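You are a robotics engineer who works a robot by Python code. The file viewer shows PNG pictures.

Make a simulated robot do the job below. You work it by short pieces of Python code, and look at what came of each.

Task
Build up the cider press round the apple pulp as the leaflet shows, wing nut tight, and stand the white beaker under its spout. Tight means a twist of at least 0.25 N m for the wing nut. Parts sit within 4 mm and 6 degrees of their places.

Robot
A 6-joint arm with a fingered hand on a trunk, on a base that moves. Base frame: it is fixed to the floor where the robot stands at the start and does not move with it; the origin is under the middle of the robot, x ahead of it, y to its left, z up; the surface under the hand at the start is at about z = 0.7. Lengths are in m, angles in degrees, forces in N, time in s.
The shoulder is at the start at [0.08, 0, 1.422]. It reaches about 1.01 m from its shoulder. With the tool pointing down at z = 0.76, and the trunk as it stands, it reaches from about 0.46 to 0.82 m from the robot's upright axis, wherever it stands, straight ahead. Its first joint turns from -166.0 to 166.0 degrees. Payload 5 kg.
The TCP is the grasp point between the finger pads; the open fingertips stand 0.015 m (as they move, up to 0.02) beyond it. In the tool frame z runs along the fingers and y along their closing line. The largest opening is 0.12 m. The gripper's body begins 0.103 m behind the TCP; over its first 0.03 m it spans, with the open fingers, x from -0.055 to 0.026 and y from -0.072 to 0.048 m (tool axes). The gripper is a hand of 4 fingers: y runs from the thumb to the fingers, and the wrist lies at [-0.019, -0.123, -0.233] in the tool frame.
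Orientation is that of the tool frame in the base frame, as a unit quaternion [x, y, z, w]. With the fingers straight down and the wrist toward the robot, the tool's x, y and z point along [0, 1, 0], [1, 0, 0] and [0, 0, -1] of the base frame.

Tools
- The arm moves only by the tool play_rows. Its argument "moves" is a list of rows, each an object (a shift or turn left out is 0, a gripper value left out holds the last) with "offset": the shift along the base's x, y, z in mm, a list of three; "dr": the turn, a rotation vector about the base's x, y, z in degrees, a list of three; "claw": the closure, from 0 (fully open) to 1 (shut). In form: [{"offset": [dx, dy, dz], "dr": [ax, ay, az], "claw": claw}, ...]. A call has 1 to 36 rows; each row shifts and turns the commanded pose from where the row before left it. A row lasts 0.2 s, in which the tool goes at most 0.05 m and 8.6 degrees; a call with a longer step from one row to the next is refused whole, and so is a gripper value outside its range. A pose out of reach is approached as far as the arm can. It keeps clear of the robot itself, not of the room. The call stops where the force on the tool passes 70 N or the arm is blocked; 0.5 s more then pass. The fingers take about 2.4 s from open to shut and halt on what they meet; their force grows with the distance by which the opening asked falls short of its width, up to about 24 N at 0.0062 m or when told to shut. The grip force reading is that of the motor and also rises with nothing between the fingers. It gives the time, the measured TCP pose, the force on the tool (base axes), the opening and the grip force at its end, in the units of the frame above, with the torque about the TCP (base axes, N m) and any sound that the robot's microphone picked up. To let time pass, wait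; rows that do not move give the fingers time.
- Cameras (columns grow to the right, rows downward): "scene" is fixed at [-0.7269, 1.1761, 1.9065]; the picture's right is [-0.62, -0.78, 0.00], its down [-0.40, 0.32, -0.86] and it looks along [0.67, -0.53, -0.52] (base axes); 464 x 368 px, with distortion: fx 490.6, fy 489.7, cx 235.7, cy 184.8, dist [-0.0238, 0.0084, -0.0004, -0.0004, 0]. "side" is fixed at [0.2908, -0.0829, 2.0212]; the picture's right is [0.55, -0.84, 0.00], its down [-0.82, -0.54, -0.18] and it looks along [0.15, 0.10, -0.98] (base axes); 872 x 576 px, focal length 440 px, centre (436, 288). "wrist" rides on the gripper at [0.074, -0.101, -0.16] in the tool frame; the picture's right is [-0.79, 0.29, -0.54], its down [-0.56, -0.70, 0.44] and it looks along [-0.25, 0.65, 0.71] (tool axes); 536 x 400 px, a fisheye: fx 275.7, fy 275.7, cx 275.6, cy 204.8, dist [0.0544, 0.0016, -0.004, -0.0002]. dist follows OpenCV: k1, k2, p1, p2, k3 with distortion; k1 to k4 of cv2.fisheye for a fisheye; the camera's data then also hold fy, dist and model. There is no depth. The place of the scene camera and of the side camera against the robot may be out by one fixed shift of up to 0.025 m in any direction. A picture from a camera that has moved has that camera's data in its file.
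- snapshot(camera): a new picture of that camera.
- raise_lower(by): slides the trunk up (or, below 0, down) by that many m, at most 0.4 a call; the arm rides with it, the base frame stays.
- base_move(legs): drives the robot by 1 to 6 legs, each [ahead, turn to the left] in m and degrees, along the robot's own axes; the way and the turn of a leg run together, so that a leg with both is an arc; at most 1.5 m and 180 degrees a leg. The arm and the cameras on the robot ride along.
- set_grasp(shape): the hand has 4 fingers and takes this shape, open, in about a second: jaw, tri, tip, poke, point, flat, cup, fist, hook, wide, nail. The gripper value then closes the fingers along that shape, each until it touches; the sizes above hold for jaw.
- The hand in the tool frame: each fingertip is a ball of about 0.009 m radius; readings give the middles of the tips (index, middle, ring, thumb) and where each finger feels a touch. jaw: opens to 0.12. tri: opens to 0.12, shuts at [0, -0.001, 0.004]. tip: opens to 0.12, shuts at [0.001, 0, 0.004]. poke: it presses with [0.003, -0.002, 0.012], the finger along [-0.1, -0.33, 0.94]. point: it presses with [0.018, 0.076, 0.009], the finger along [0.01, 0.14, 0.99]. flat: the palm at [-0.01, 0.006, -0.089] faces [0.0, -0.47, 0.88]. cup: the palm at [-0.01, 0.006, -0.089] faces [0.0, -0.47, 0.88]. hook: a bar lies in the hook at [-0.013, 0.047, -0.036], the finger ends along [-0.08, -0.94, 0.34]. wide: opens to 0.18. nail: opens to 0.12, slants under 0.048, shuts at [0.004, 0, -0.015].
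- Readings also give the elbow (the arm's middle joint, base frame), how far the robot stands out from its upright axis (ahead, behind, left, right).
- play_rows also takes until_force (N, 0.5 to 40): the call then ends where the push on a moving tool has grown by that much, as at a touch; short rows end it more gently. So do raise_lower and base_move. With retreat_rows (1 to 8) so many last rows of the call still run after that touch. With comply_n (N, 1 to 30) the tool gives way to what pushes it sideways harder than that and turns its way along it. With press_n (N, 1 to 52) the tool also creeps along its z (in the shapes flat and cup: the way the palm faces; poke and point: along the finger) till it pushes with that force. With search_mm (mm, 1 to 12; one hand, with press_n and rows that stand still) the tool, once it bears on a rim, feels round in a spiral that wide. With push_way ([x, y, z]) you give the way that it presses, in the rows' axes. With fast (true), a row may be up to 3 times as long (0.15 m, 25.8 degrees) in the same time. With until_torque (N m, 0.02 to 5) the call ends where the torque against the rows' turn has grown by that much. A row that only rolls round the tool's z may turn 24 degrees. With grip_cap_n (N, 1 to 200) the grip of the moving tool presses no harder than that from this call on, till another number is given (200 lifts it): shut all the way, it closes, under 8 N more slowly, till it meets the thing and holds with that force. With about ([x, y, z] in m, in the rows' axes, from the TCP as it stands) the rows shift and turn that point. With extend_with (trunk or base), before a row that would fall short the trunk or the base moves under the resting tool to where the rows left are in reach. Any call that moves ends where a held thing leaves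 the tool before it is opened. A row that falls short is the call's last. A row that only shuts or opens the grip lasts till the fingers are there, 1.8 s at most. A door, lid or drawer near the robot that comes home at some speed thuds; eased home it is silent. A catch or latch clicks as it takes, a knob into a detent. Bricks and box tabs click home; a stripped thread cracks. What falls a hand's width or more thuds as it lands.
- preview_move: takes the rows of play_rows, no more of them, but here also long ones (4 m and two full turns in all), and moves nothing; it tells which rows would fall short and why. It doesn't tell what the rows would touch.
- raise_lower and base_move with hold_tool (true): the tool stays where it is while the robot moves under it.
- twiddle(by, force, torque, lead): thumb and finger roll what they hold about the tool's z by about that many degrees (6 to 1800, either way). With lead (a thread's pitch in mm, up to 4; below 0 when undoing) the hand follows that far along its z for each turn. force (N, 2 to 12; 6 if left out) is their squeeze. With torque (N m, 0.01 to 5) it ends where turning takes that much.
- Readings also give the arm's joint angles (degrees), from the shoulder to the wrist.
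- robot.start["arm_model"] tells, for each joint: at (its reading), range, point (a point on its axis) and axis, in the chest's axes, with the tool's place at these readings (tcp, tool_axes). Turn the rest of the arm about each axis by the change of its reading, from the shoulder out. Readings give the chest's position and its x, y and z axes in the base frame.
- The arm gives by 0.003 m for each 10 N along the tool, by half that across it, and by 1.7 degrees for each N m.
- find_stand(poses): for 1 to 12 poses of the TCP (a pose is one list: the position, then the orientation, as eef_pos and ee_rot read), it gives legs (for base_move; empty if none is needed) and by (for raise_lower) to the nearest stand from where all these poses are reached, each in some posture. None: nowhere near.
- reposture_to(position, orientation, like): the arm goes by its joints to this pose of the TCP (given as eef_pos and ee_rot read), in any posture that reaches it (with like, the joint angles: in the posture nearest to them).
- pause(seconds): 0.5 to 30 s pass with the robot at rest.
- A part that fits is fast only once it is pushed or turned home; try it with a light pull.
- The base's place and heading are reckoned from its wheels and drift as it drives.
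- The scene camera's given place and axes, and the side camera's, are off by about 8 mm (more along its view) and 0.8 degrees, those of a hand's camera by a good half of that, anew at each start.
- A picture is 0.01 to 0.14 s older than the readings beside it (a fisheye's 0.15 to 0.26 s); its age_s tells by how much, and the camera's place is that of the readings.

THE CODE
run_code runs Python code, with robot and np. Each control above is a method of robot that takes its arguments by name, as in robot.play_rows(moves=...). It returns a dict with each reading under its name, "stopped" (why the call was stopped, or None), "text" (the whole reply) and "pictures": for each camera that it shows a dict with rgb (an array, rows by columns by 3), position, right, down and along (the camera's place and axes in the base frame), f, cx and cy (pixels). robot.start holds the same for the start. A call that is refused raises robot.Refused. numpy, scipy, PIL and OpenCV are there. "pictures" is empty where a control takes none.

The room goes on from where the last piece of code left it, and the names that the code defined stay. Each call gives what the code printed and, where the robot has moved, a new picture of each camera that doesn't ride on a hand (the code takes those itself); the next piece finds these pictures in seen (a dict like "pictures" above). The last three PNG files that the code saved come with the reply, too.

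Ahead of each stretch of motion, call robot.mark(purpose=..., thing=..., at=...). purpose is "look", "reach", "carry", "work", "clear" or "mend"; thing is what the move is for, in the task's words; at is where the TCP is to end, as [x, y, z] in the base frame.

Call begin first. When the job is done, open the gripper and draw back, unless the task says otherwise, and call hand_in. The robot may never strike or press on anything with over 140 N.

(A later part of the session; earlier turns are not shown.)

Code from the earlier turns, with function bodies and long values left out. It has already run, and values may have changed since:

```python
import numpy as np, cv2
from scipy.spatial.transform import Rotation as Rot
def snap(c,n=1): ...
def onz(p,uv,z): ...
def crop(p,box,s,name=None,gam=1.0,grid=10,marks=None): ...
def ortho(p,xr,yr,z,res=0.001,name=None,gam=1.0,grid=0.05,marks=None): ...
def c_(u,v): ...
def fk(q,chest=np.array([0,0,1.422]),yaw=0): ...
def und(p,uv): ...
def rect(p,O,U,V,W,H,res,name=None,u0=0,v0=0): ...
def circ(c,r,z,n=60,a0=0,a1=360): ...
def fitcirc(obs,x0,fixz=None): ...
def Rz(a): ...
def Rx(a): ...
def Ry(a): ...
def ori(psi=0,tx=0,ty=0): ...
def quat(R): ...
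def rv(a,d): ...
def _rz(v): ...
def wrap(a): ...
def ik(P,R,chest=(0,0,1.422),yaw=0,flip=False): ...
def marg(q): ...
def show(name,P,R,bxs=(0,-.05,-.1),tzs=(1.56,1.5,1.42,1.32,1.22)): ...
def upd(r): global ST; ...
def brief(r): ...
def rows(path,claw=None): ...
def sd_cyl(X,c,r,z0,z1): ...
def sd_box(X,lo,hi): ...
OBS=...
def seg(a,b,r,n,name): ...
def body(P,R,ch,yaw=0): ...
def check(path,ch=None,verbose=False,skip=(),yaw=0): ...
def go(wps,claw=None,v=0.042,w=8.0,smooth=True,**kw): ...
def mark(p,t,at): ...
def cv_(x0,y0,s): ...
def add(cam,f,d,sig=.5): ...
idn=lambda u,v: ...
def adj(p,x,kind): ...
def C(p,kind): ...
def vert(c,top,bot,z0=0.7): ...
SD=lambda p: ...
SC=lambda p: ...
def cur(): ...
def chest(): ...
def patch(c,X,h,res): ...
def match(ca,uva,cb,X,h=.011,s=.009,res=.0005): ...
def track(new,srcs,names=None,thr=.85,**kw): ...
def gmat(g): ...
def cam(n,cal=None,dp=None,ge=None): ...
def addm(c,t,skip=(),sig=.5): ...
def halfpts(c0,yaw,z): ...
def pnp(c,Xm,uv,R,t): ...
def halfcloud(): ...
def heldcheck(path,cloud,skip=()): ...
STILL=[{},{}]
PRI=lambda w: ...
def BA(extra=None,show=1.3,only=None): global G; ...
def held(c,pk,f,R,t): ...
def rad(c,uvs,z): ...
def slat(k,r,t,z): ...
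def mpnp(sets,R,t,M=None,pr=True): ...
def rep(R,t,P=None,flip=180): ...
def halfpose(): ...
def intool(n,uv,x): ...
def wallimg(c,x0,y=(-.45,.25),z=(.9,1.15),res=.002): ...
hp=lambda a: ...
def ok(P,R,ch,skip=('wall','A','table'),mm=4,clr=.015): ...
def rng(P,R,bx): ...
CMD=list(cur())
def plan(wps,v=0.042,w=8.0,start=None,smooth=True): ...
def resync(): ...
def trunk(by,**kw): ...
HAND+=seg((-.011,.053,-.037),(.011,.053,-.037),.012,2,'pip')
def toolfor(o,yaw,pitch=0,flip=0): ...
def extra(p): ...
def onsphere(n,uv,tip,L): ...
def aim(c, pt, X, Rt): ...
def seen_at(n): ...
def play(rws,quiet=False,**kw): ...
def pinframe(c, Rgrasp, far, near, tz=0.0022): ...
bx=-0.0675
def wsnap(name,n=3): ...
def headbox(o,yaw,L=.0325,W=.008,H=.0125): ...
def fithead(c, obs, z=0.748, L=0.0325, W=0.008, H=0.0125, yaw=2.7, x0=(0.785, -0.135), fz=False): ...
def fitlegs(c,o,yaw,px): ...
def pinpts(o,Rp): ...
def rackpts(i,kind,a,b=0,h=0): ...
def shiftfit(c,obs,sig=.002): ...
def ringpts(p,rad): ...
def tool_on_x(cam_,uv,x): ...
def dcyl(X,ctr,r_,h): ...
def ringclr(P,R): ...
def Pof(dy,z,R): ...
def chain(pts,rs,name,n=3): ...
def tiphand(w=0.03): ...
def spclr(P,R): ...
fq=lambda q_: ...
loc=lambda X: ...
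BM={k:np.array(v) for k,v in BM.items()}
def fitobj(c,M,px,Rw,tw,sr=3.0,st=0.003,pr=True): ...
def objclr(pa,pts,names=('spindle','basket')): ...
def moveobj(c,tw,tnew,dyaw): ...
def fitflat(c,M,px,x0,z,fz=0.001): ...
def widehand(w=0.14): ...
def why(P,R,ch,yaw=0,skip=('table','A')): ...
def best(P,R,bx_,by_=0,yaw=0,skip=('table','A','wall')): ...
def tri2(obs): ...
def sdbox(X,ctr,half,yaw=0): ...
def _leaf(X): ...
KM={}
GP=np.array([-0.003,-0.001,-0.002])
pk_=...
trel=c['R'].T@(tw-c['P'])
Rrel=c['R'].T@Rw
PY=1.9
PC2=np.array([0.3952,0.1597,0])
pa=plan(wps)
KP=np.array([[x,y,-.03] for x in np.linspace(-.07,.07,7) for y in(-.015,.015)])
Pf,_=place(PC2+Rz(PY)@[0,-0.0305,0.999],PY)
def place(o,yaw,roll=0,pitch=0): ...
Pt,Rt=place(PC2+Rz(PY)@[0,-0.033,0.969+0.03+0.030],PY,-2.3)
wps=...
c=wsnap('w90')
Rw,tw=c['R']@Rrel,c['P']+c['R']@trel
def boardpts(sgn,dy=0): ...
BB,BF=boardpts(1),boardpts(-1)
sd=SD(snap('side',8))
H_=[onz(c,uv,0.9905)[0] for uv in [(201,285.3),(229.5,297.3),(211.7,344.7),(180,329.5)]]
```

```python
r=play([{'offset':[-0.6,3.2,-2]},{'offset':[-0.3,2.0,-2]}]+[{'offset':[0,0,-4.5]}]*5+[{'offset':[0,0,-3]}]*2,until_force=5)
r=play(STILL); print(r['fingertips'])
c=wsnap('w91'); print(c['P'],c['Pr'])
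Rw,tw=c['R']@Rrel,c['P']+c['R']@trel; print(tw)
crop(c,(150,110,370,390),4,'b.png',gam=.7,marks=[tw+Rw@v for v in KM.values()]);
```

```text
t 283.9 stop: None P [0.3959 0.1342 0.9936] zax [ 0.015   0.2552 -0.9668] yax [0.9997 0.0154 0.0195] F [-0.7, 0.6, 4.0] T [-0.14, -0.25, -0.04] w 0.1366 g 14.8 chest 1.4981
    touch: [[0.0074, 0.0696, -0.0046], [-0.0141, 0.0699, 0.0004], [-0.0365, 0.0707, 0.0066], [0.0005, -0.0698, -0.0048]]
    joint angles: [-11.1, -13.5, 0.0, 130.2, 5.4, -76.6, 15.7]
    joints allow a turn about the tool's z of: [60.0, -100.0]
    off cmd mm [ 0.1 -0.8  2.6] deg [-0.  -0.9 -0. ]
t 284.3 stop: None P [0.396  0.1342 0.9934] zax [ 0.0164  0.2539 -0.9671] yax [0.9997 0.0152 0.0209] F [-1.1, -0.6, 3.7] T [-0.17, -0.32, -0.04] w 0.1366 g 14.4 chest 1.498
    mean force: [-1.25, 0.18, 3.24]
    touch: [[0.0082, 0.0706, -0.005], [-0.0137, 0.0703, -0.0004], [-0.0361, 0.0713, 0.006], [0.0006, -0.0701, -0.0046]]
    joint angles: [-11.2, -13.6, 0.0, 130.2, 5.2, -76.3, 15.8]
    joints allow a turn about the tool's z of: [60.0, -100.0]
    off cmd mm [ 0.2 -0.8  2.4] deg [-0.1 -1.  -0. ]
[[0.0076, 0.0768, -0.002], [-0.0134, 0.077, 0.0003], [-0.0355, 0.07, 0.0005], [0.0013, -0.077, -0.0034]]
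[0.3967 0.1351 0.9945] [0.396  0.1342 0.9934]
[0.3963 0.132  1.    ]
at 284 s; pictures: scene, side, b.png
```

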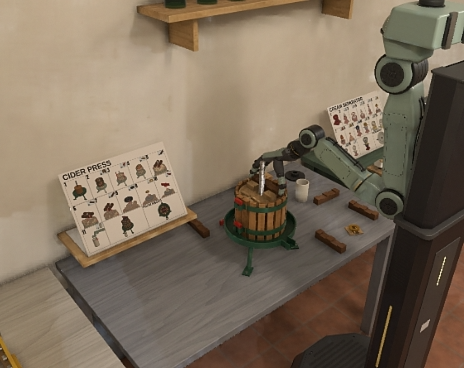

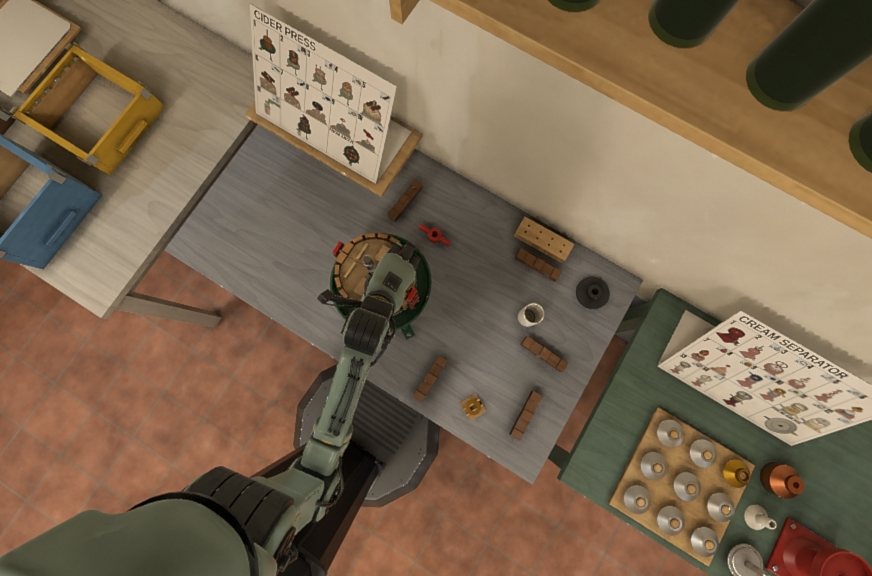

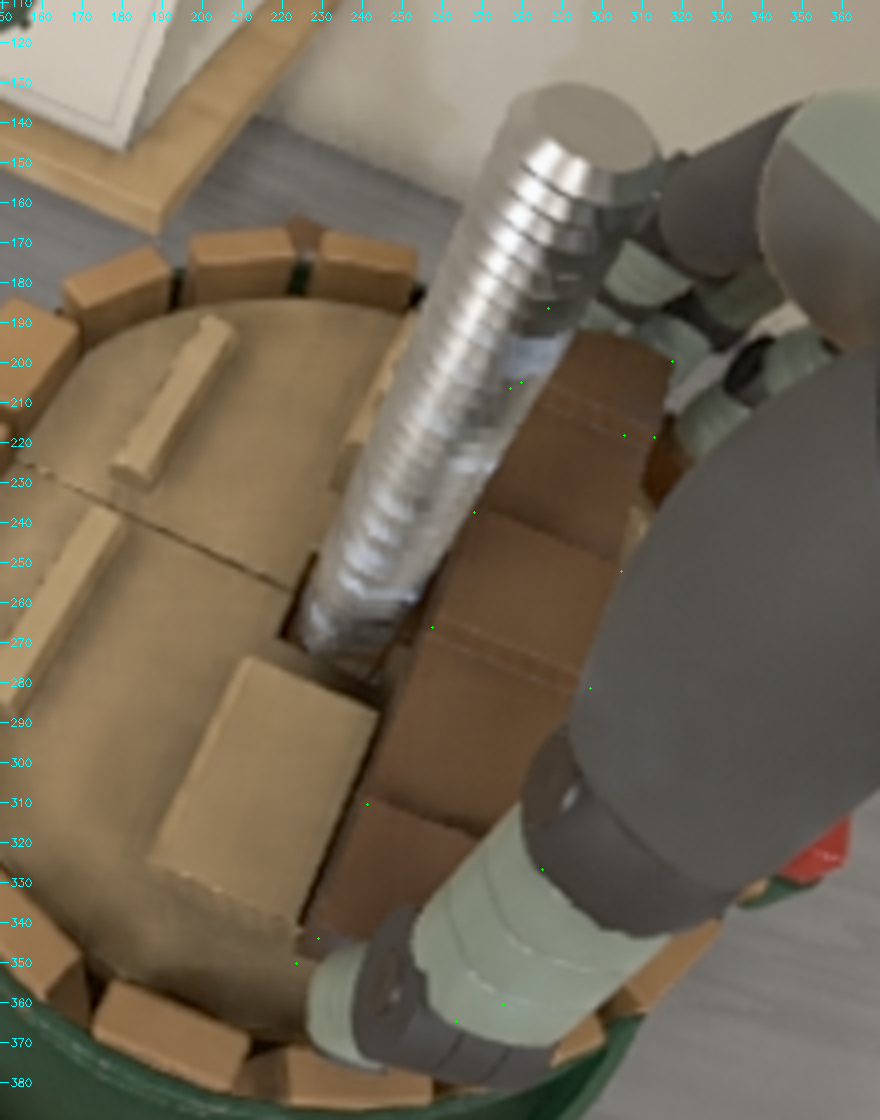

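```python
for ty in(-15,-20,-25,-30):
    R_=ori(PY,0,ty); print(ty,spclr(PC2+Rz(PY)@[0,0.0303,0.992]-R_@GP,R_),rng((0.319,-0.377,0.72),ori(3.9,0,ty),bx))
Rk=ori(3.9,0,-24); Pa=np.array([0.319,-0.376,0.79])
HAND[:]=widehand(0.158)
wps=[(CMD[0]+[0,-0.004,0.032],CMD[1],0.018),(np.array([0.40,0.02,1.03]),ori(2,0,10)),(np.array([0.375,-0.22,0.95]),ori(3,0,-10)),(Pa,Rk)]
pa=plan(wps); check(pa)
pv=robot.preview_move(moves=rows(pa)+[{'offset':[0,0,-72]}]); print(pv['text'])
```

```text
-15 (np.float64(-0.1), 'palm') 1.08-1.56
-20 (np.float64(8.9), 'palm') 1.06-1.56
-25 (np.float64(18.2), 'palm') 1.04-1.56
-30 (np.float64(27.4), 'palm') 1.02-1.56
rows 18 joint margin (np.float64(12.1), 4, array([ -1., -11.,   0., 135.,  10., -86.,   7.])) elbow (np.float64(0.027), np.float64(-0.011), 0) {'spindle': (0.016, 'palm', 0), 'pulp': (0.044, 'middle', 0), 'basket': (0.009, 'middle', 0)}
every row is in reach
fingertips at the last pose, as now bent (base frame): [[0.397, -0.365, 0.717], [0.398, -0.386, 0.725], [0.394, -0.405, 0.734], [0.243, -0.382, 0.722]]
at 284 s; pictures: scene, side
```

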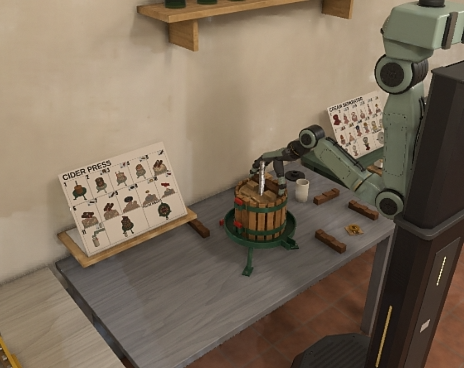

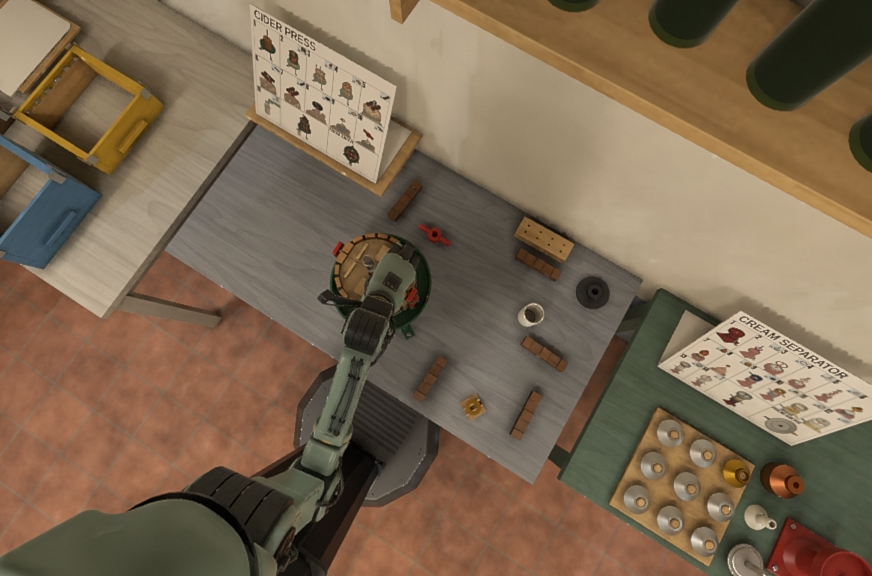

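```python
Rk=ori(3.9,0,-22)
wps[-1]=(Pa,Rk); pa=plan(wps); rw=rows(pa)
mark('clear','block',wps[0][0])
r=play([{'offset':[0,0,1.5],'claw':0.12}]+rw[:3])
if not r['stopped']:
    mark('reach','block',[0.319,-0.375,0.722])
    r=play(rw[3:]+STILL)
    c=wsnap('w92'); print(c['P'],c['Pr'])
    ok_,yk=np.array([0.319,-0.377,0.73]),3.9
    crop(c,(160,180,320,390),5,'b.png',gam=.8,marks=[ok_+Rz(yk)@v for v in KM.values()])
sd=SD(snap('side',8))
ortho(sd,(0.28,0.51),(0.04,0.28),0.999,0.0003,'a.png',gam=.8,grid=0.02);
```

```text
t 285.6 stop: None P [0.3947 0.1158 1.0237] zax [ 0.0042  0.247  -0.969 ] yax [0.9999 0.0141 0.0079] F [-0.5, 0.8, 0.0] T [0.0, 0.02, 0.01] w 0.1579 g 0.0 chest 1.4988
    joint angles: [-7.4, -11.7, 0.0, 134.4, 7.4, -83.6, 13.1]
    joints allow a turn about the tool's z of: [50.0, -90.0]
    off cmd mm [-1.7  1.3  1.7] deg [ 0.2 -0.2 -0.3]
t 289.1 stop: None P [ 0.3156 -0.3762  0.7917] zax [ 0.026  -0.3714 -0.9281] yax [0.9976 0.0686 0.0005] F [-0.2, -0.3, 0.3] T [0.02, -0.01, 0.0] w 0.1583 g 0.1 chest 1.4988
    mean force: [0.0, -0.12, -0.26]
    joint angles: [61.0, -0.9, 0.0, 84.6, 31.7, -52.9, -84.8]
    joints allow a turn about the tool's z of: [30.0, -130.0]
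    off cmd mm [-3.4 -0.2  0.2] deg [ 0.1 -0.   0. ]
[ 0.3177 -0.3761  0.7907] [ 0.3156 -0.3762  0.7917]
at 289 s; pictures: scene, side, b.png, a.png
```

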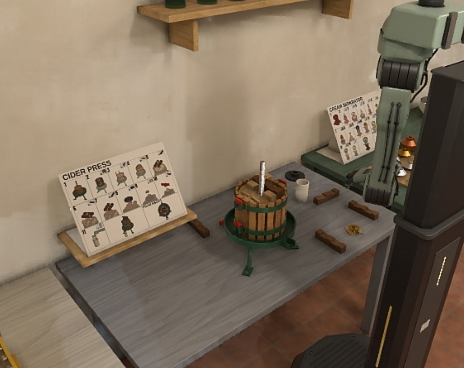

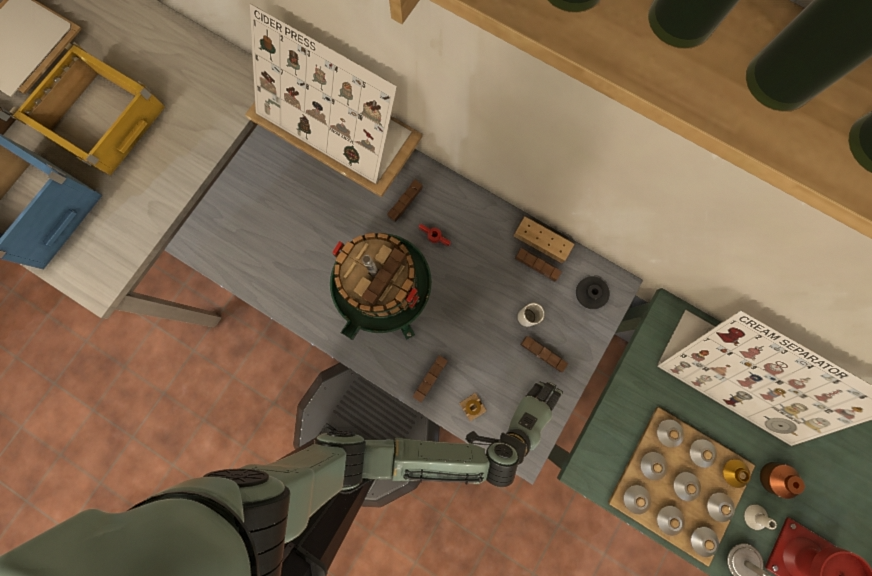

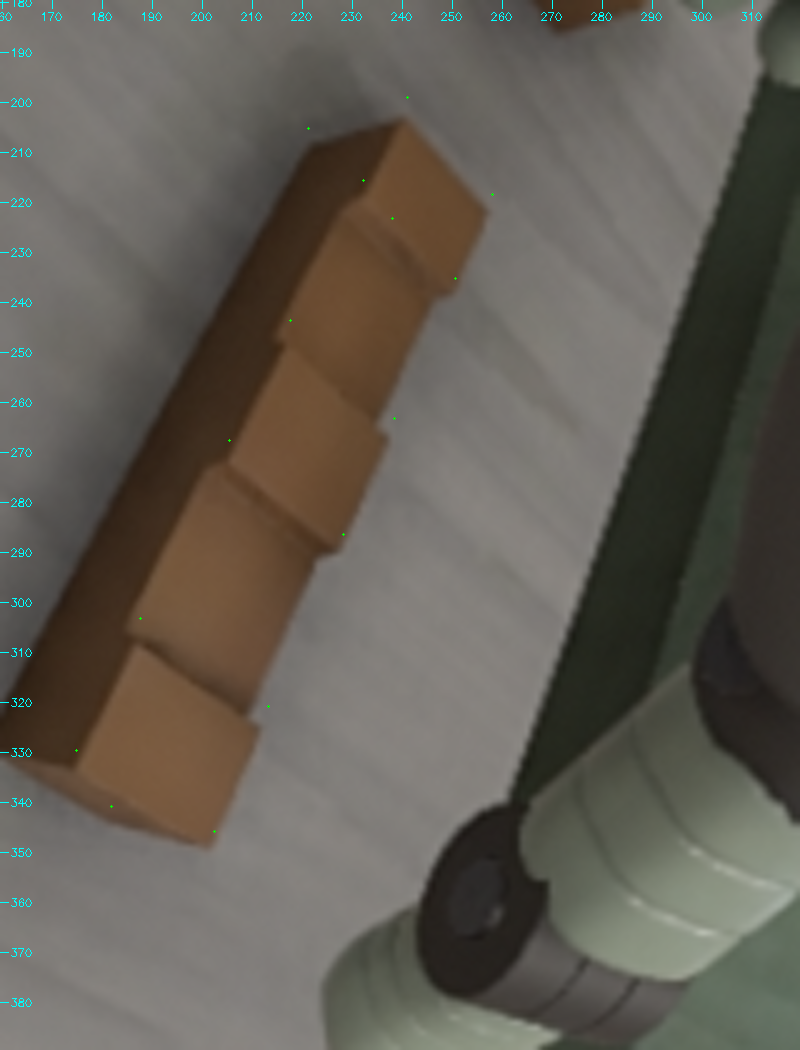

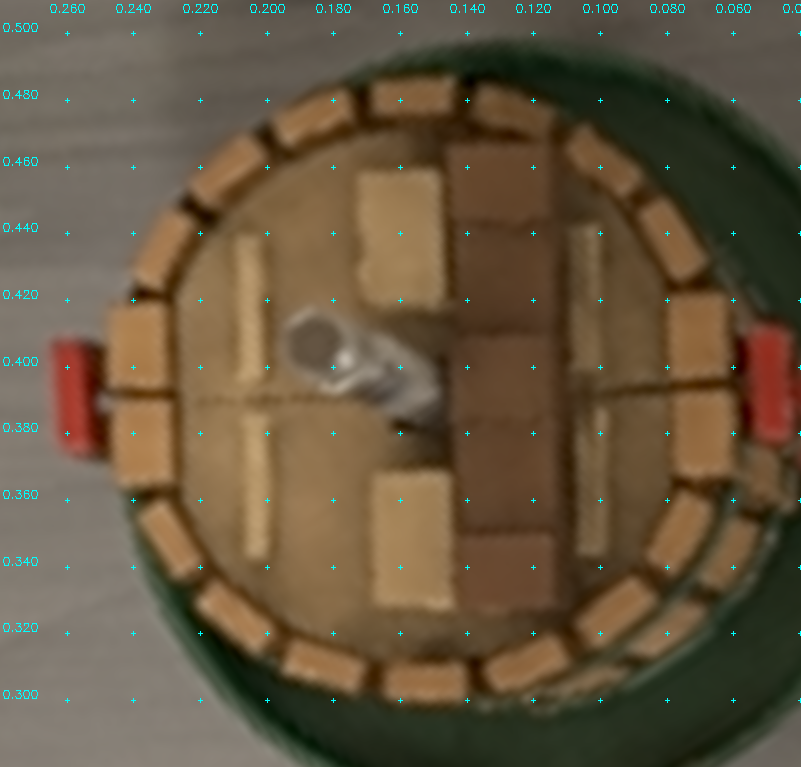

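```python
pk_=dict(FL=(240.7,203),FR=(257.3,221.7),fL=(232,219.3),fR=(250,238.3),mL=(217,247.8),mR=(237.3,266.3),nL=(205.3,271),nR=(227.5,289.5),oL=(187.3,307.8),oR=(211.7,325),NL=(174.8,333),NR=(201.8,349),FLb=(221.3,208.8))
ok_,yk=fitflat(c,KM,pk_,[0.319,-0.377,3.9],0.730)
Pc,Rc=aim(c,GP,ok_+[0,0,-0.0075],ori(yk,0,-22)); print(Pc)
r=play(rows(plan([(Pc+[0,0,0.003],Rc)],v=0.025))+STILL)
c=wsnap('w93'); print(c['P'],c['Pr'])
crop(c,(190,150,350,390),4,'b.png',gam=.8,marks=[ok_+Rz(yk)@v for v in KM.values()]);
```

```text
fit [ 0.3166 -0.3792  3.6391 -0.0012] [-0.1 -0.5  0.3  0.2 -0.2 -0.1  0.2  0.4  0.2 -0.3  0.5  0.4 -0.3  0.4  0.   0.6 -0.2 -0.7  0.9 -0.5 -0.5  0.2  0.   0.3 -0.4 -0.3]
[ 0.3188 -0.377   0.7191]
t 290.6 stop: None P [ 0.3195 -0.3772  0.7227] zax [ 0.027  -0.3769 -0.9259] yax [0.9982 0.0595 0.0049] F [-0.5, -0.1, 0.3] T [-0.01, -0.02, -0.01] w 0.1583 g 0.0 chest 1.4988
    mean force: [-0.31, 0.27, -0.07]
    joint angles: [60.5, 2.7, 0.0, 68.1, 38.4, -41.5, -94.1]
    joints allow a turn about the tool's z of: [30.0, -120.0]
    off cmd mm [ 0.7 -0.2  0.6] deg [ 0.  -0.3 -0.2]
[ 0.321  -0.3776  0.7226] [ 0.3195 -0.3772  0.7227]
at 291 s; pictures: scene, side, b.png
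```

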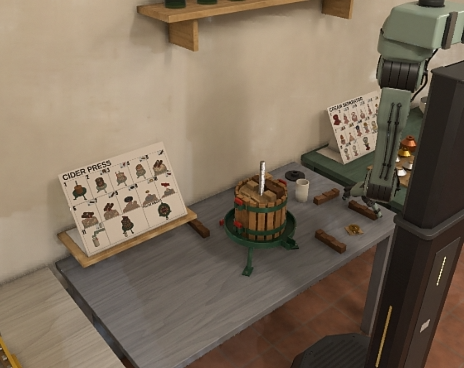

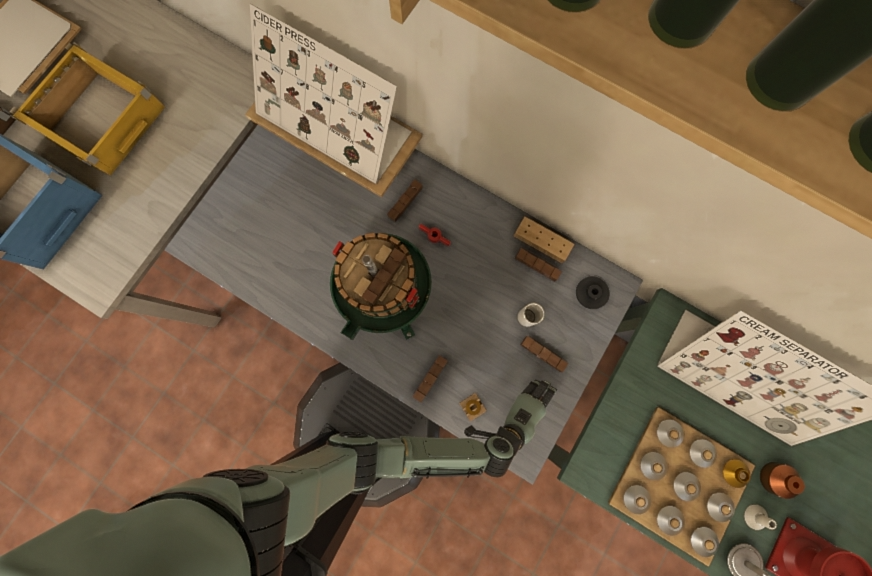

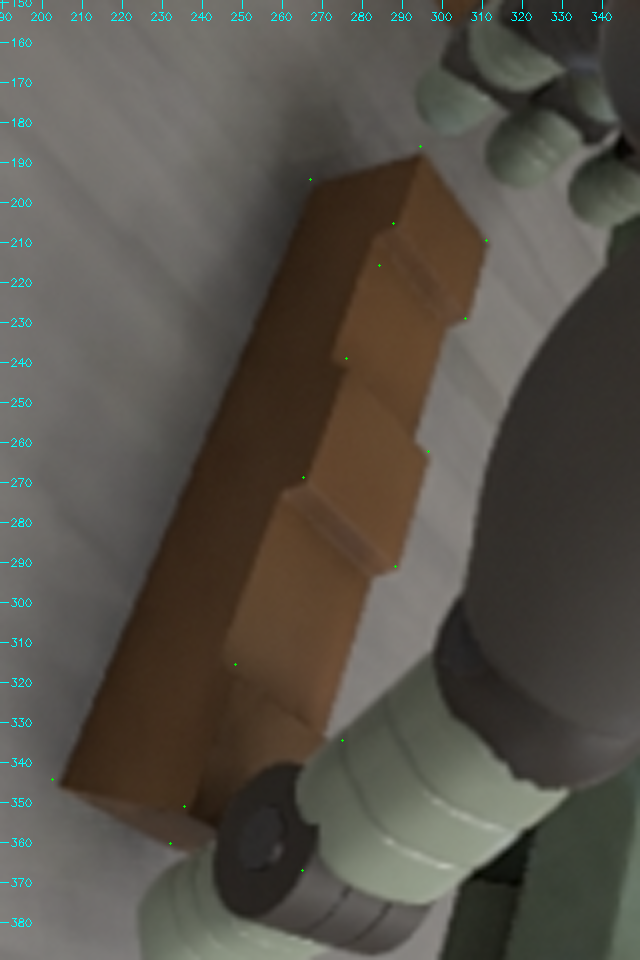

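```python
pk_=dict(FL=(295,187.7),FR=(311,210.5),fR=(306,230),mL=(276.7,241),mR=(296.7,263.3),nL=(266,270.5),nR=(288.3,292),oL=(249,318),NL=(237,353),FLb=(267.5,195.5),NLb=(204.2,345.3))
ok_,yk=fitflat(c,KM,pk_,[0.319,-0.377,3.9],0.729)
Pc,Rc=aim(c,GP,ok_+[0,0,-0.0075],ori(yk,0,-22)); print(Pc-CMD[0])
r=play(rows([tuple(CMD),(Pc,Rc)])+[{'claw':0.262},{}],grip_cap_n=16)
print(r['fingertips'])
trel=Rc.T@(Rc@GP+[0,0,0.0075]); Rrel=ori(yk,0,-22).T@Rz(yk)
t_=r.get('touch') or [None]*4
if t_[0] and t_[3]:
    mark('carry','block',[0.394,0.192,0.992])
    r=play([{'offset':[0,0,z]} for z in(5,12,18,10)]+STILL)
c=wsnap('w94'); print(c['P'],c['Pr'])
Rw,tw=c['R']@Rrel,c['P']+c['R']@trel
crop(c,(195,165,335,375),5,'b.png',gam=.7,marks=[tw+Rw@v for v in KM.values()]);
```

```text
fit [ 0.3164 -0.3807  4.0133 -0.0007] [-0.3 -0.2  0.2  0.2  0.   0.1 -0.3 -0.3  0.2  0.2 -0.1  0.2  0.5  0.3  0.4 -0.6 -0.2 -0.3 -0.2 -0.1 -0.1  0.6]
[-0.0037 -0.0009 -0.0048]
t 292.3 stop: None P [ 0.3161 -0.3773  0.719 ] zax [ 0.0276 -0.3703 -0.9285] yax [0.9975 0.0703 0.0016] F [0.0, 0.9, 2.1] T [0.01, -0.16, 0.06] w 0.1395 g 8.5 chest 1.4969
    mean force: [0.16, 0.27, 1.79]
    touch: [[0.0074, 0.0682, -0.0146], [-0.0136, 0.0673, 0.0012], -, [0.0015, -0.0718, -0.0103]]
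    joint angles: [61.2, 3.0, 0.0, 67.1, 39.4, -42.1, -95.9]
    joints allow a turn about the tool's z of: [30.0, -110.0]
    off cmd mm [1.  0.6 1.7] deg [ 0.2 -0.4 -0.2]
[[0.0083, 0.0771, -0.0016], [-0.0149, 0.0749, 0.0019], [-0.0359, 0.0703, -0.0003], [0.0006, -0.0807, -0.0048]]
t 294.0 stop: None P [ 0.3148 -0.3776  0.7632] zax [ 0.0246 -0.3702 -0.9286] yax [ 0.9977  0.0684 -0.0009] F [0.8, 0.2, -1.1] T [-0.05, 0.0, -0.01] w 0.135 g 11.4 chest 1.4968
    mean force: [0.01, -0.15, -0.61]
    touch: [[0.0094, 0.0677, -0.0117], [-0.0143, 0.0679, 0.0009], -, [-0.0003, -0.0729, -0.0089]]
    joint angles: [61.2, 0.3, 0.0, 78.3, 33.9, -48.9, -88.5]
    joints allow a turn about the tool's z of: [30.0, -130.0]
    off cmd mm [-0.3  0.3  0.9] deg [ 0.2 -0.2 -0.3]
[ 0.3156 -0.3769  0.7634] [ 0.3148 -0.3776  0.7632]
at 294 s; pictures: scene, side, b.png
```

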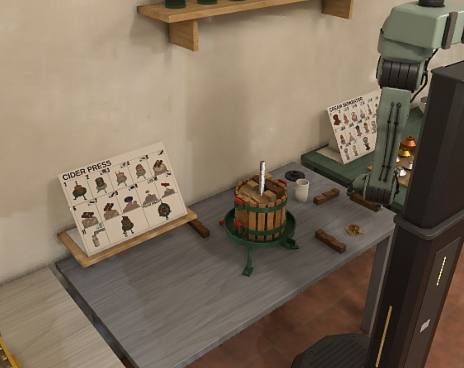

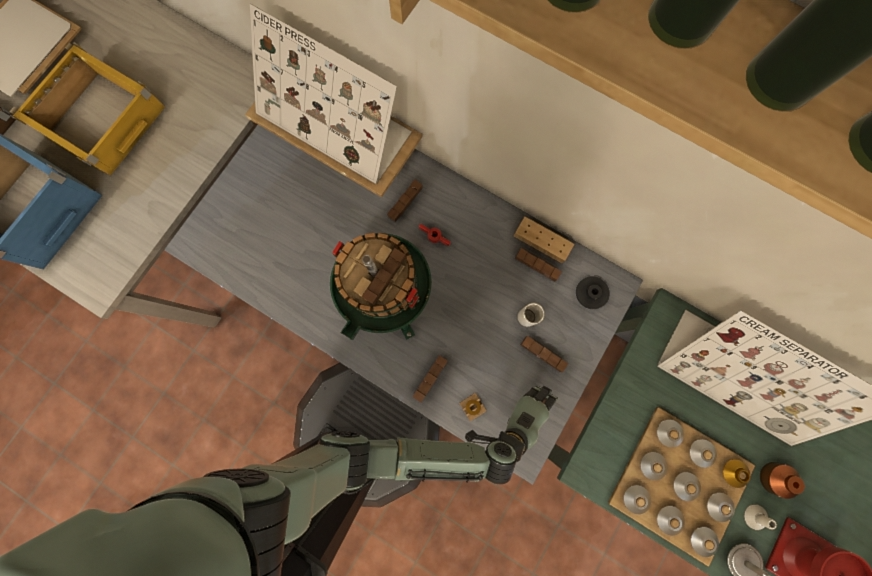

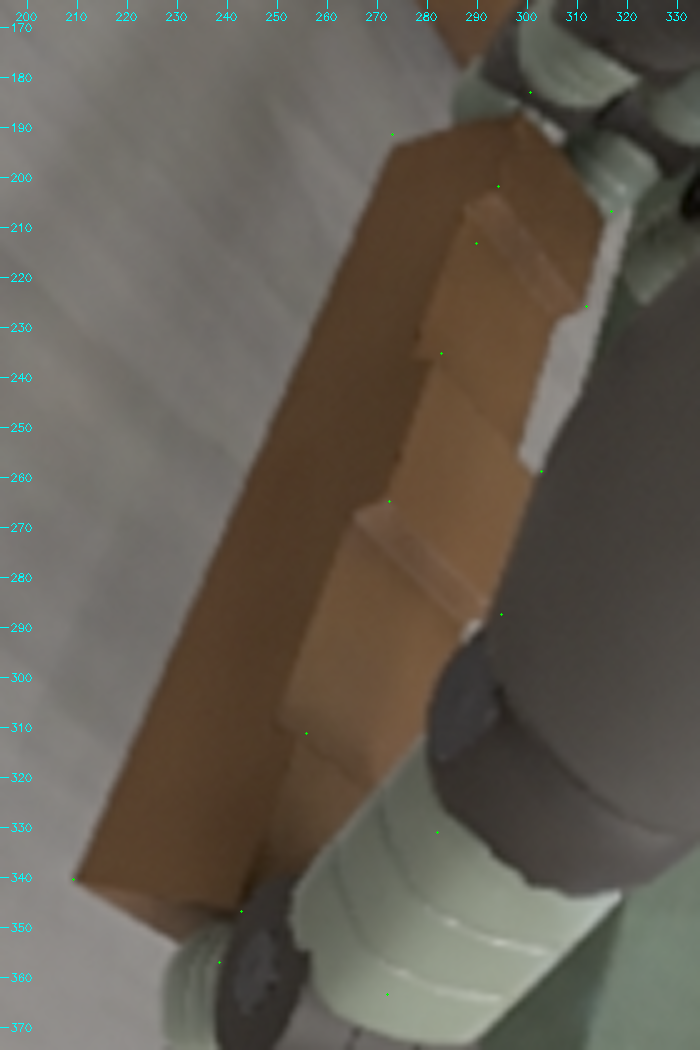

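```python
pk_=dict(FR=(315.7,208.5),fL=(293.3,203.3),fR=(310.5,226.7),mL=(281.5,236.5),nL=(271.7,265),NL=(241.7,346.3),FLb=(273.3,193.7),NLb=(209,340.3))
Rw,tw=fitobj(c,KM,pk_,Rw,tw,sr=4)
trel=c['R'].T@(tw-c['P']); Rrel=c['R'].T@Rw; print(trel)
Pt,Rt=place(PC2+Rz(PY)@[0,0.034,0.969+0.03+0.032],PY); print(Pt,Rt[:,2])
HAND[:]=widehand(0.137)
OBS['stack']=lambda X: sdbox(X,(0.3972,0.1295,0.984),(.07,.015,.015),1.5)
wps=[(np.array([0.37,-0.28,0.90]),Rt),(np.array([0.49,-0.04,1.06]),Rt),(np.array([0.525,0.12,1.075]),Rt),(np.array([0.49,0.225,1.06]),Rt),(Pt+[0.01,0.018,0.008],Rt,0.03),(Pt,Rt,0.015)]
pa=plan(wps); check(pa)
KP=np.array([[x,y,z] for x in np.linspace(-.07,.07,7) for y in(-.015,.015) for z in(0,-.03)]); print(objclr(pa,KP,('spindle','basket','stack','beaker')))
Pf,_=place(PC2+Rz(PY)@[0,0.0305,0.999],PY); print(spclr(Pf,Rt))
```

```text
pos [ 0.3152 -0.3802  0.7722] rpy [-0.4   0.4   3.45] res [ 0.4 -0.1 -0.1  0.1  0.5  0.5  0.2 -0.3 -0.4  0.3  0.2 -0.3 -0.8 -0.3 -0.1  0. ]
[-0.0063 -0.0007 -0.0069]
[0.3947 0.1971 1.0222] [ 0.02   -0.3622 -0.9319]
rows 25 joint margin (np.float64(13.1), 22, array([ -44.,    7.,    0.,  117.,  -39., -102.,   18.])) elbow (np.float64(0.058), np.float64(0.014), 7) {'spindle': (0.015, 'thumb', 18), 'basket': (0.035, 'index', 25), 'stack': (0.04, 'ring', 25)}
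{'spindle': 0.0101, 'basket': 0.023, 'stack': 0.0338, 'beaker': 0.1209}
(np.float64(13.0), 'palm')
at 294 s; pictures: none, as the robot has not moved
```

```python
wps[2]=(np.array([0.535,0.13,1.075]),Rt); wps[3]=(np.array([0.495,0.24,1.06]),Rt)
pa=plan(wps); check(pa); print(objclr(pa[:-4],KP,('spindle','basket','stack')))
r=play(rows(pa)+STILL)
c=wsnap('w95'); print(c['P'],c['Pr'])
Rw,tw=c['R']@Rrel,c['P']+c['R']@trel; print(tw)
crop(c,(150,150,370,400),4,'b.png',gam=.7,marks=[tw+Rw@v for v in KM.values()]+[B_[k] for B_ in(BB,BF) for k in('rtLo','rtLi','rbL','rbR')])
sd=SD(snap('side',8))
ortho(sd,(0.28,0.51),(0.04,0.28),tw[2],0.0003,'a.png',gam=.8,grid=0.02);
```

```text
rows 26 joint margin (np.float64(13.0), 23, array([ -44.,    8.,    0.,  117.,  -39., -102.,   18.])) elbow (np.float64(0.058), np.float64(0.014), 7) {'spindle': (0.026, 'thumb', 18), 'basket': (0.035, 'index', 26), 'stack': (0.04, 'ring', 26)}
{'spindle': 0.0377, 'basket': 0.0442, 'stack': 0.0503}
t 299.7 stop: None P [0.396  0.1963 1.0246] zax [ 0.027  -0.3608 -0.9322] yax [0.9988 0.0474 0.0106] F [-0.1, 0.2, -0.3] T [0.02, -0.02, -0.03] w 0.1359 g 13.1 chest 1.4968
    mean force: [0.34, 0.19, -0.36]
    touch: [[0.0088, 0.0673, -0.0119], [-0.0139, 0.0672, 0.0011], -, [0.0005, -0.0729, -0.0081]]
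    joint angles: [-44.8, 2.2, 0.0, 121.0, -39.3, -100.8, 19.4]
    joints allow a turn about the tool's z of: [40.0, -70.0]
    off cmd mm [ 1.3 -0.8  2.4] deg [ 0.1 -0.3  0.3]
[0.3952 0.1977 1.0244] [0.396  0.1963 1.0246]
[0.3945 0.1942 1.0331]
at 300 s; pictures: scene, side, b.png, a.png
```

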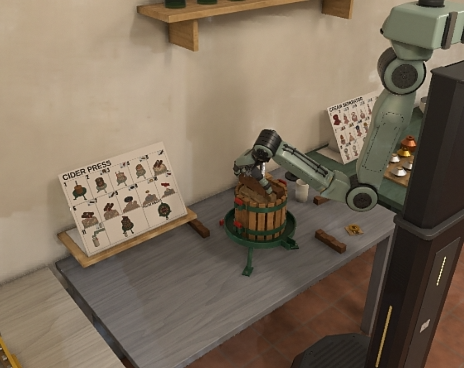

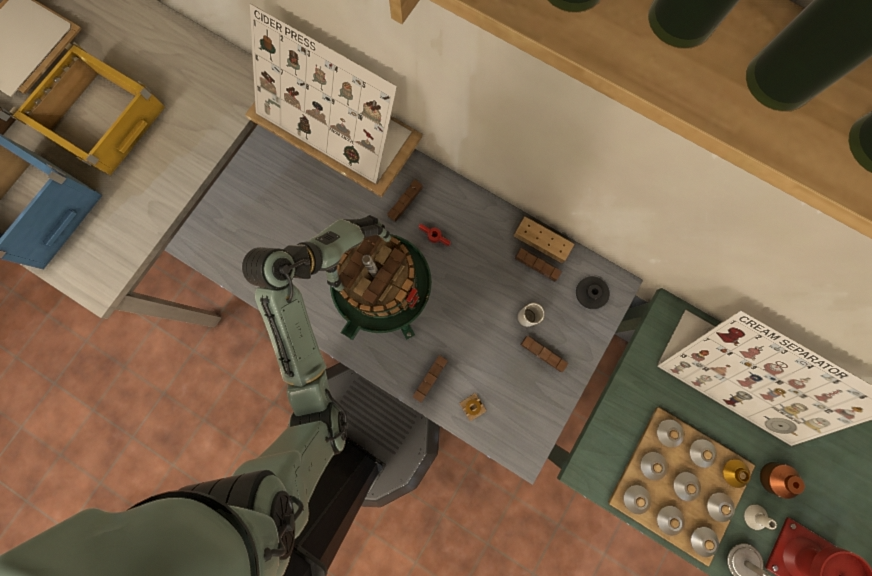

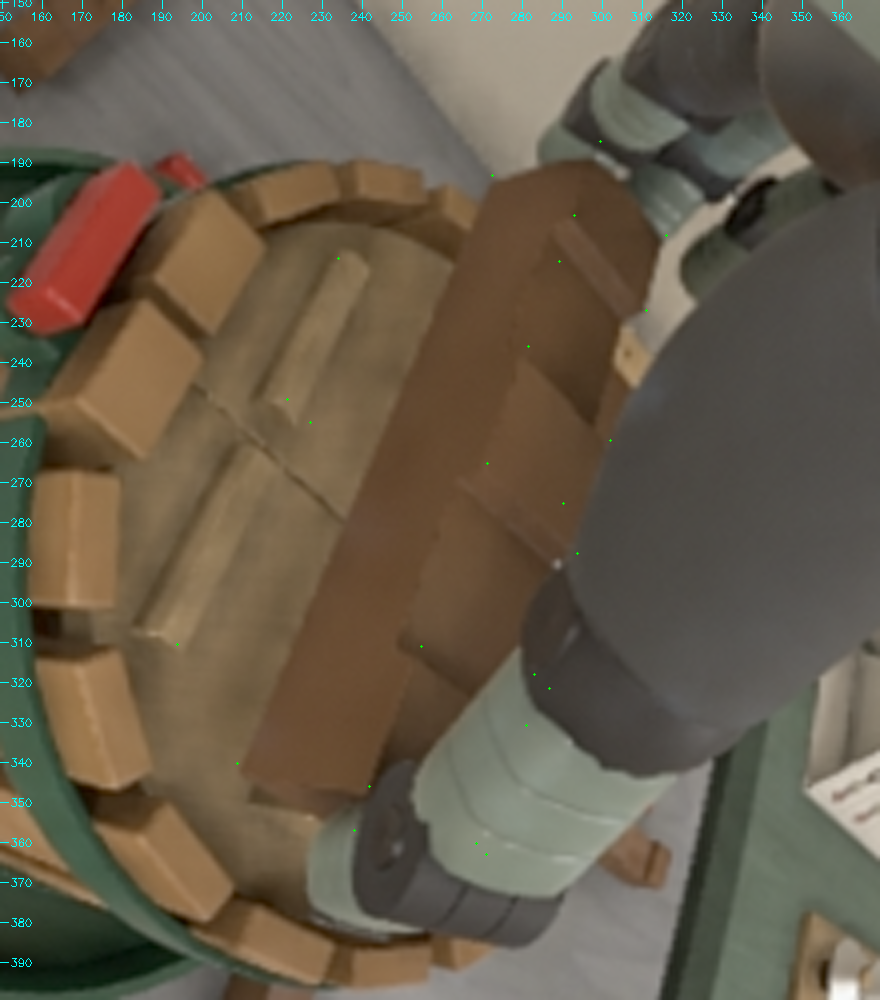

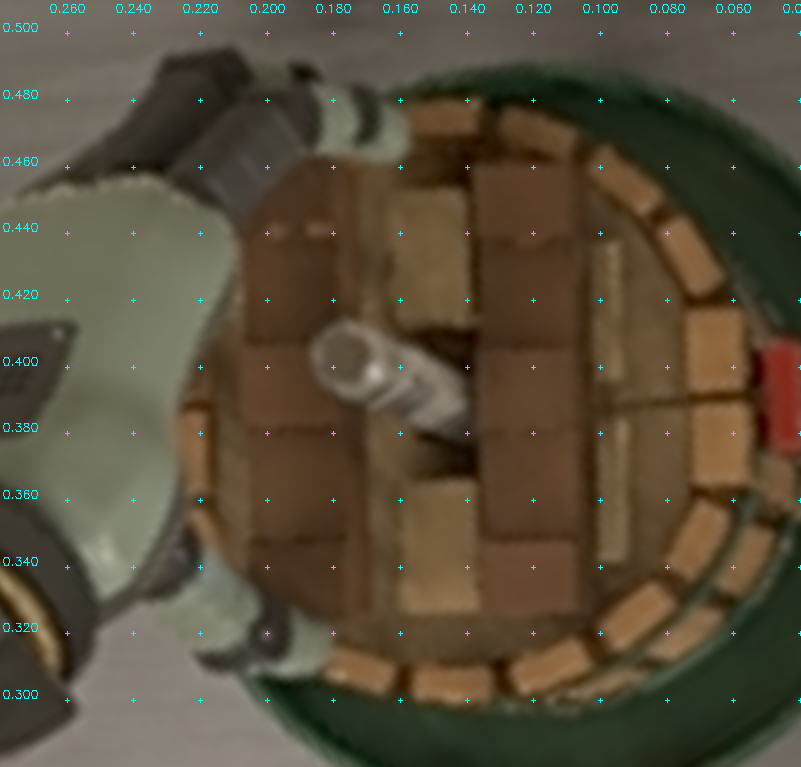

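```python
crop(c,(175,180,325,365),5,'b.png',gam=.6)
pk_=dict(FR=(314.7,210),fR=(309.3,228),mL=(280.5,238.7),NL=(241,347.5),FLb=(272,195),NLb=(210,342))
Rw,tw=fitobj(c,KM,pk_,Rw,tw,sr=2)
print('ribs inner top',np.array([onz(c,uv,0.977)[0] for uv in [(241.7,217),(223,254.3),(218.3,265),(194.5,311)]]))
print('seam',np.array([onz(c,uv,0.969)[0] for uv in[(200,246),(236,279.5)]]))
print('block',np.array([tw+Rw@KM[k] for k in('NLb','FLb')]))
```

```text
pos [0.3948 0.1919 1.0304] rpy [-0.5  -0.75  2.95] res [ 0.2 -0.5  0.5  0.6 -0.3 -0.1  0.4  0.1 -0.5  0.1 -0.4 -0.2]
ribs inner top [[0.4401 0.2122 0.977 ]
 [0.3969 0.2111 0.977 ]
 [0.3863 0.2103 0.977 ]
 [0.3433 0.2102 0.977 ]]
seam [[0.3919 0.2292 0.969 ]
 [0.3926 0.1815 0.969 ]]
block [[0.3245 0.2031 0.9994]
 [0.4643 0.2103 1.0012]]
at 300 s; pictures: b.png
```

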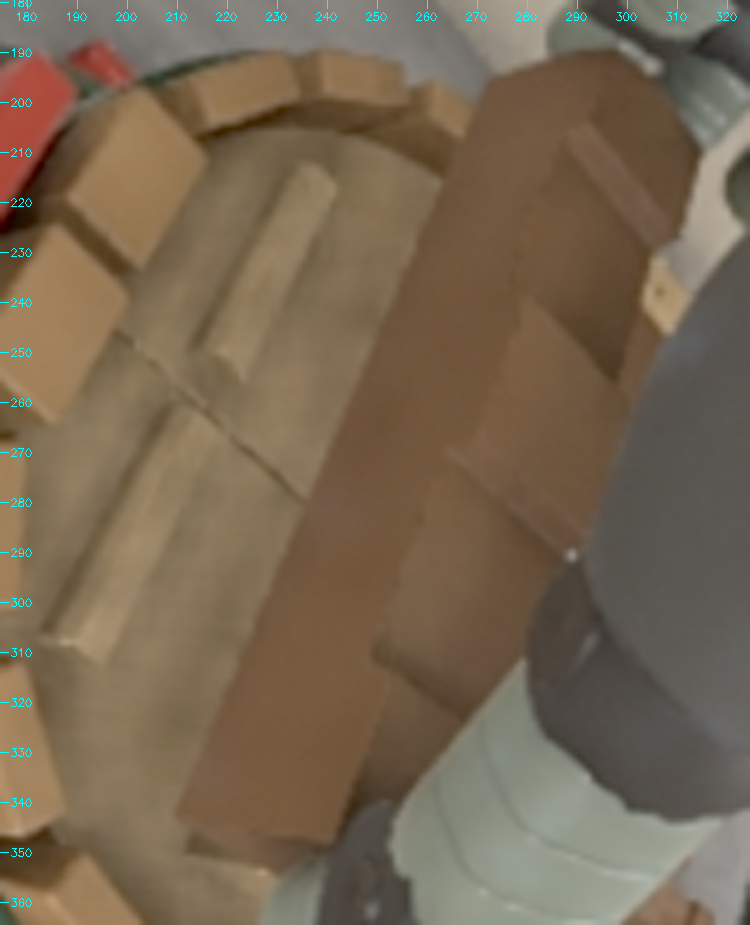

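```python
trel=c['R'].T@(tw-c['P']); Rrel=c['R'].T@Rw
r=play([{'offset':[1,-2,-4],'dr':[0,0,-0.5]}]+[{'offset':[0,0,-4.5]}]*5+[{'offset':[0,0,-3]}]*3,until_force=4.5)
r=play(STILL); print(r['fingertips'])
c=wsnap('w96'); print(c['P'],c['Pr'])
Rw,tw=c['R']@Rrel,c['P']+c['R']@trel; print(tw)
crop(c,(170,150,370,400),4,'b.png',gam=.7,marks=[tw+Rw@v for v in KM.values()])
sd=SD(snap('side',8))
ortho(sd,(0.28,0.51),(0.04,0.28),0.999,0.0003,'a.png',gam=.7,grid=0.02);
```

```text
t 301.8 stop: None P [0.3963 0.1947 0.9901] zax [ 0.0227 -0.361  -0.9323] yax [0.9992 0.0386 0.0094] F [0.2, -0.7, 0.1] T [0.0, -0.09, 0.02] w 0.1362 g 12.8 chest 1.4969
    touch: [[0.0085, 0.0682, -0.0106], [-0.0136, 0.0679, 0.0008], -, [-0.0004, -0.0729, -0.0085]]
    joint angles: [-44.7, 0.2, 0.0, 116.9, -39.0, -96.4, 23.6]
    joints allow a turn about the tool's z of: [40.0, -90.0]
    off cmd mm [ 0.6 -0.4  3.4] deg [ 0.1 -0.2  0.3]
t 302.3 stop: None P [0.3961 0.1947 0.99  ] zax [ 0.0227 -0.361  -0.9323] yax [0.9992 0.0386 0.0094] F [0.6, -0.5, 1.1] T [-0.02, -0.05, 0.0] w 0.1366 g 13.6 chest 1.4968
    mean force: [-0.11, -1.24, -0.17]
    touch: [[0.0094, 0.068, -0.0109], [-0.0142, 0.0674, 0.0014], -, [-0.0006, -0.073, -0.0083]]
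    joint angles: [-44.7, 0.2, 0.0, 117.0, -39.0, -96.3, 23.6]
    joints allow a turn about the tool's z of: [40.0, -90.0]
    off cmd mm [ 0.4 -0.4  3.3] deg [ 0.1 -0.2  0.3]
[[0.0086, 0.0749, 0.0008], [-0.0147, 0.0754, 0.0022], [-0.0359, 0.0703, -0.0003], [0.0004, -0.08, -0.0044]]
[0.3977 0.1966 0.9896] [0.3961 0.1947 0.99  ]
[0.3973 0.1908 0.9957]
at 302 s; pictures: scene, side, b.png, a.png
```

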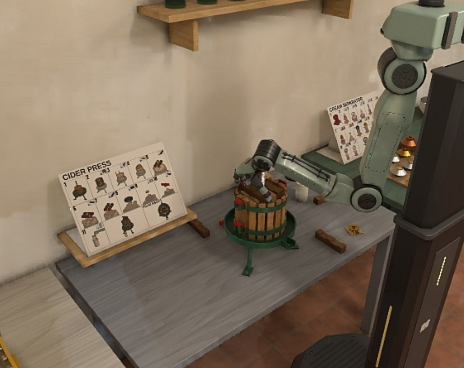

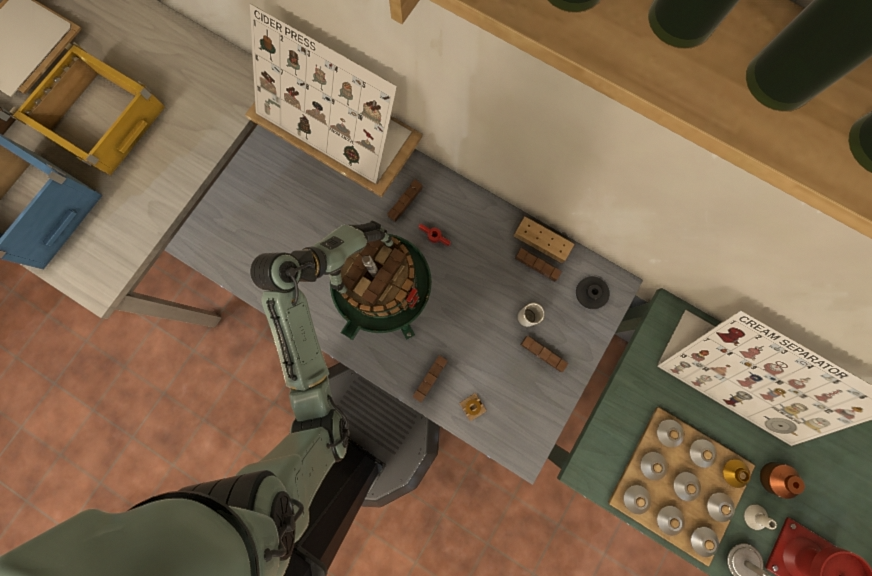

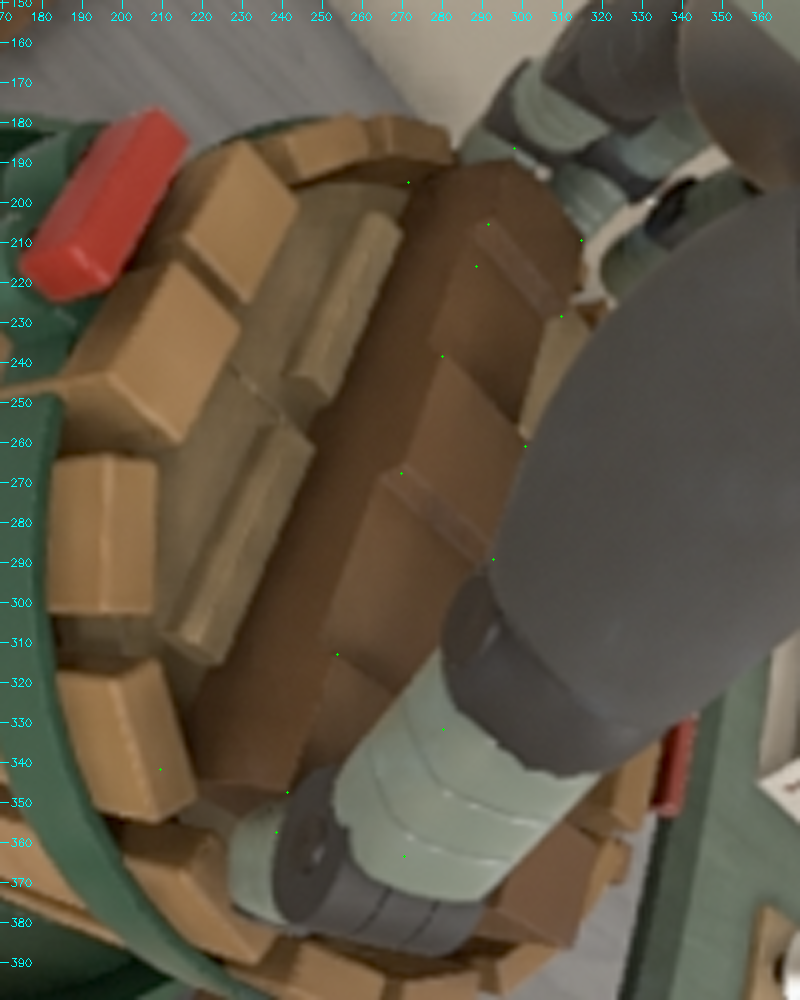

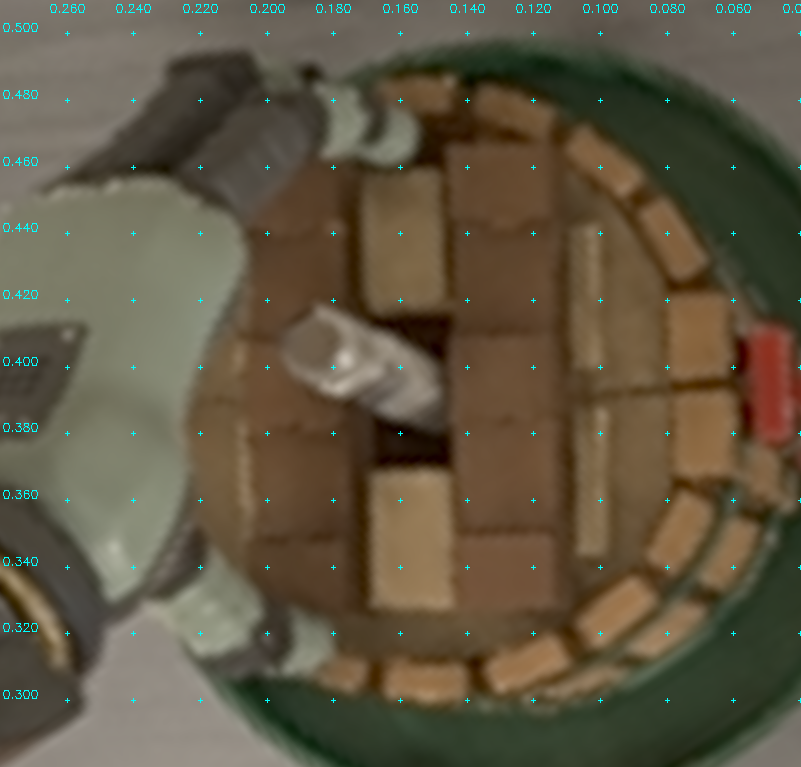

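```python
sc=SC(snap('scene',6))
crop(sc,(300,180,464,368),5,'a.png',gam=.6,marks=[[bx,0,z] for z in(0.1,.3,.5,.7,.9,1.1)]+[[0.161,y,.7] for y in(-.2,-.1,0,.1,.2)])
crop(sd,(250,340,460,576),4,'b.png',gam=.5,marks=[[bx,0,z] for z in(0.1,.3,.5,.7,.9,1.1)]+[[0.161,y,.7] for y in(-.2,-.1,0,.1,.2)])
print(robot.start['text'][:1500])
```

```text
t: 0.0
eef_pos: [0.6826, 0.2106, 1.1207]
ee_rot: [0.708, 0.706, 0.0, 0.0]
ft_force: [0.3, 0.4, -1.1]
wrist_torque: [-0.03, -0.01, 0.0]
grip_width: 0.1197
grasp_force: 0.1
shape: jaw
fingertips: [[0.0084, 0.0685, 0.0045], [-0.0142, 0.0688, 0.0054], [-0.0357, 0.0692, -0.0005], [-0.0002, -0.0695, 0.0022]]
joint angles: [-21.8, 36.1, 0.0, 104.5, -13.4, -105.3, 14.1]
elbow: [0.3309, 0.1039, 1.1137]
trunk travel left (down, up): [-0.701, 0.139]
robot x, y, heading: [0.0009, 0.0008, -0.1]
stands out: [0.775, 0.296, 0.338, 0.338]
chest position: [0.0006, -0.0001, 1.4221]
chest axes: [[1.0, 0.0, -0.0001], [0.0, 1.0, -0.0001], [0.0001, 0.0001, 1.0]]
at 302 s; pictures: a.png, b.png
```

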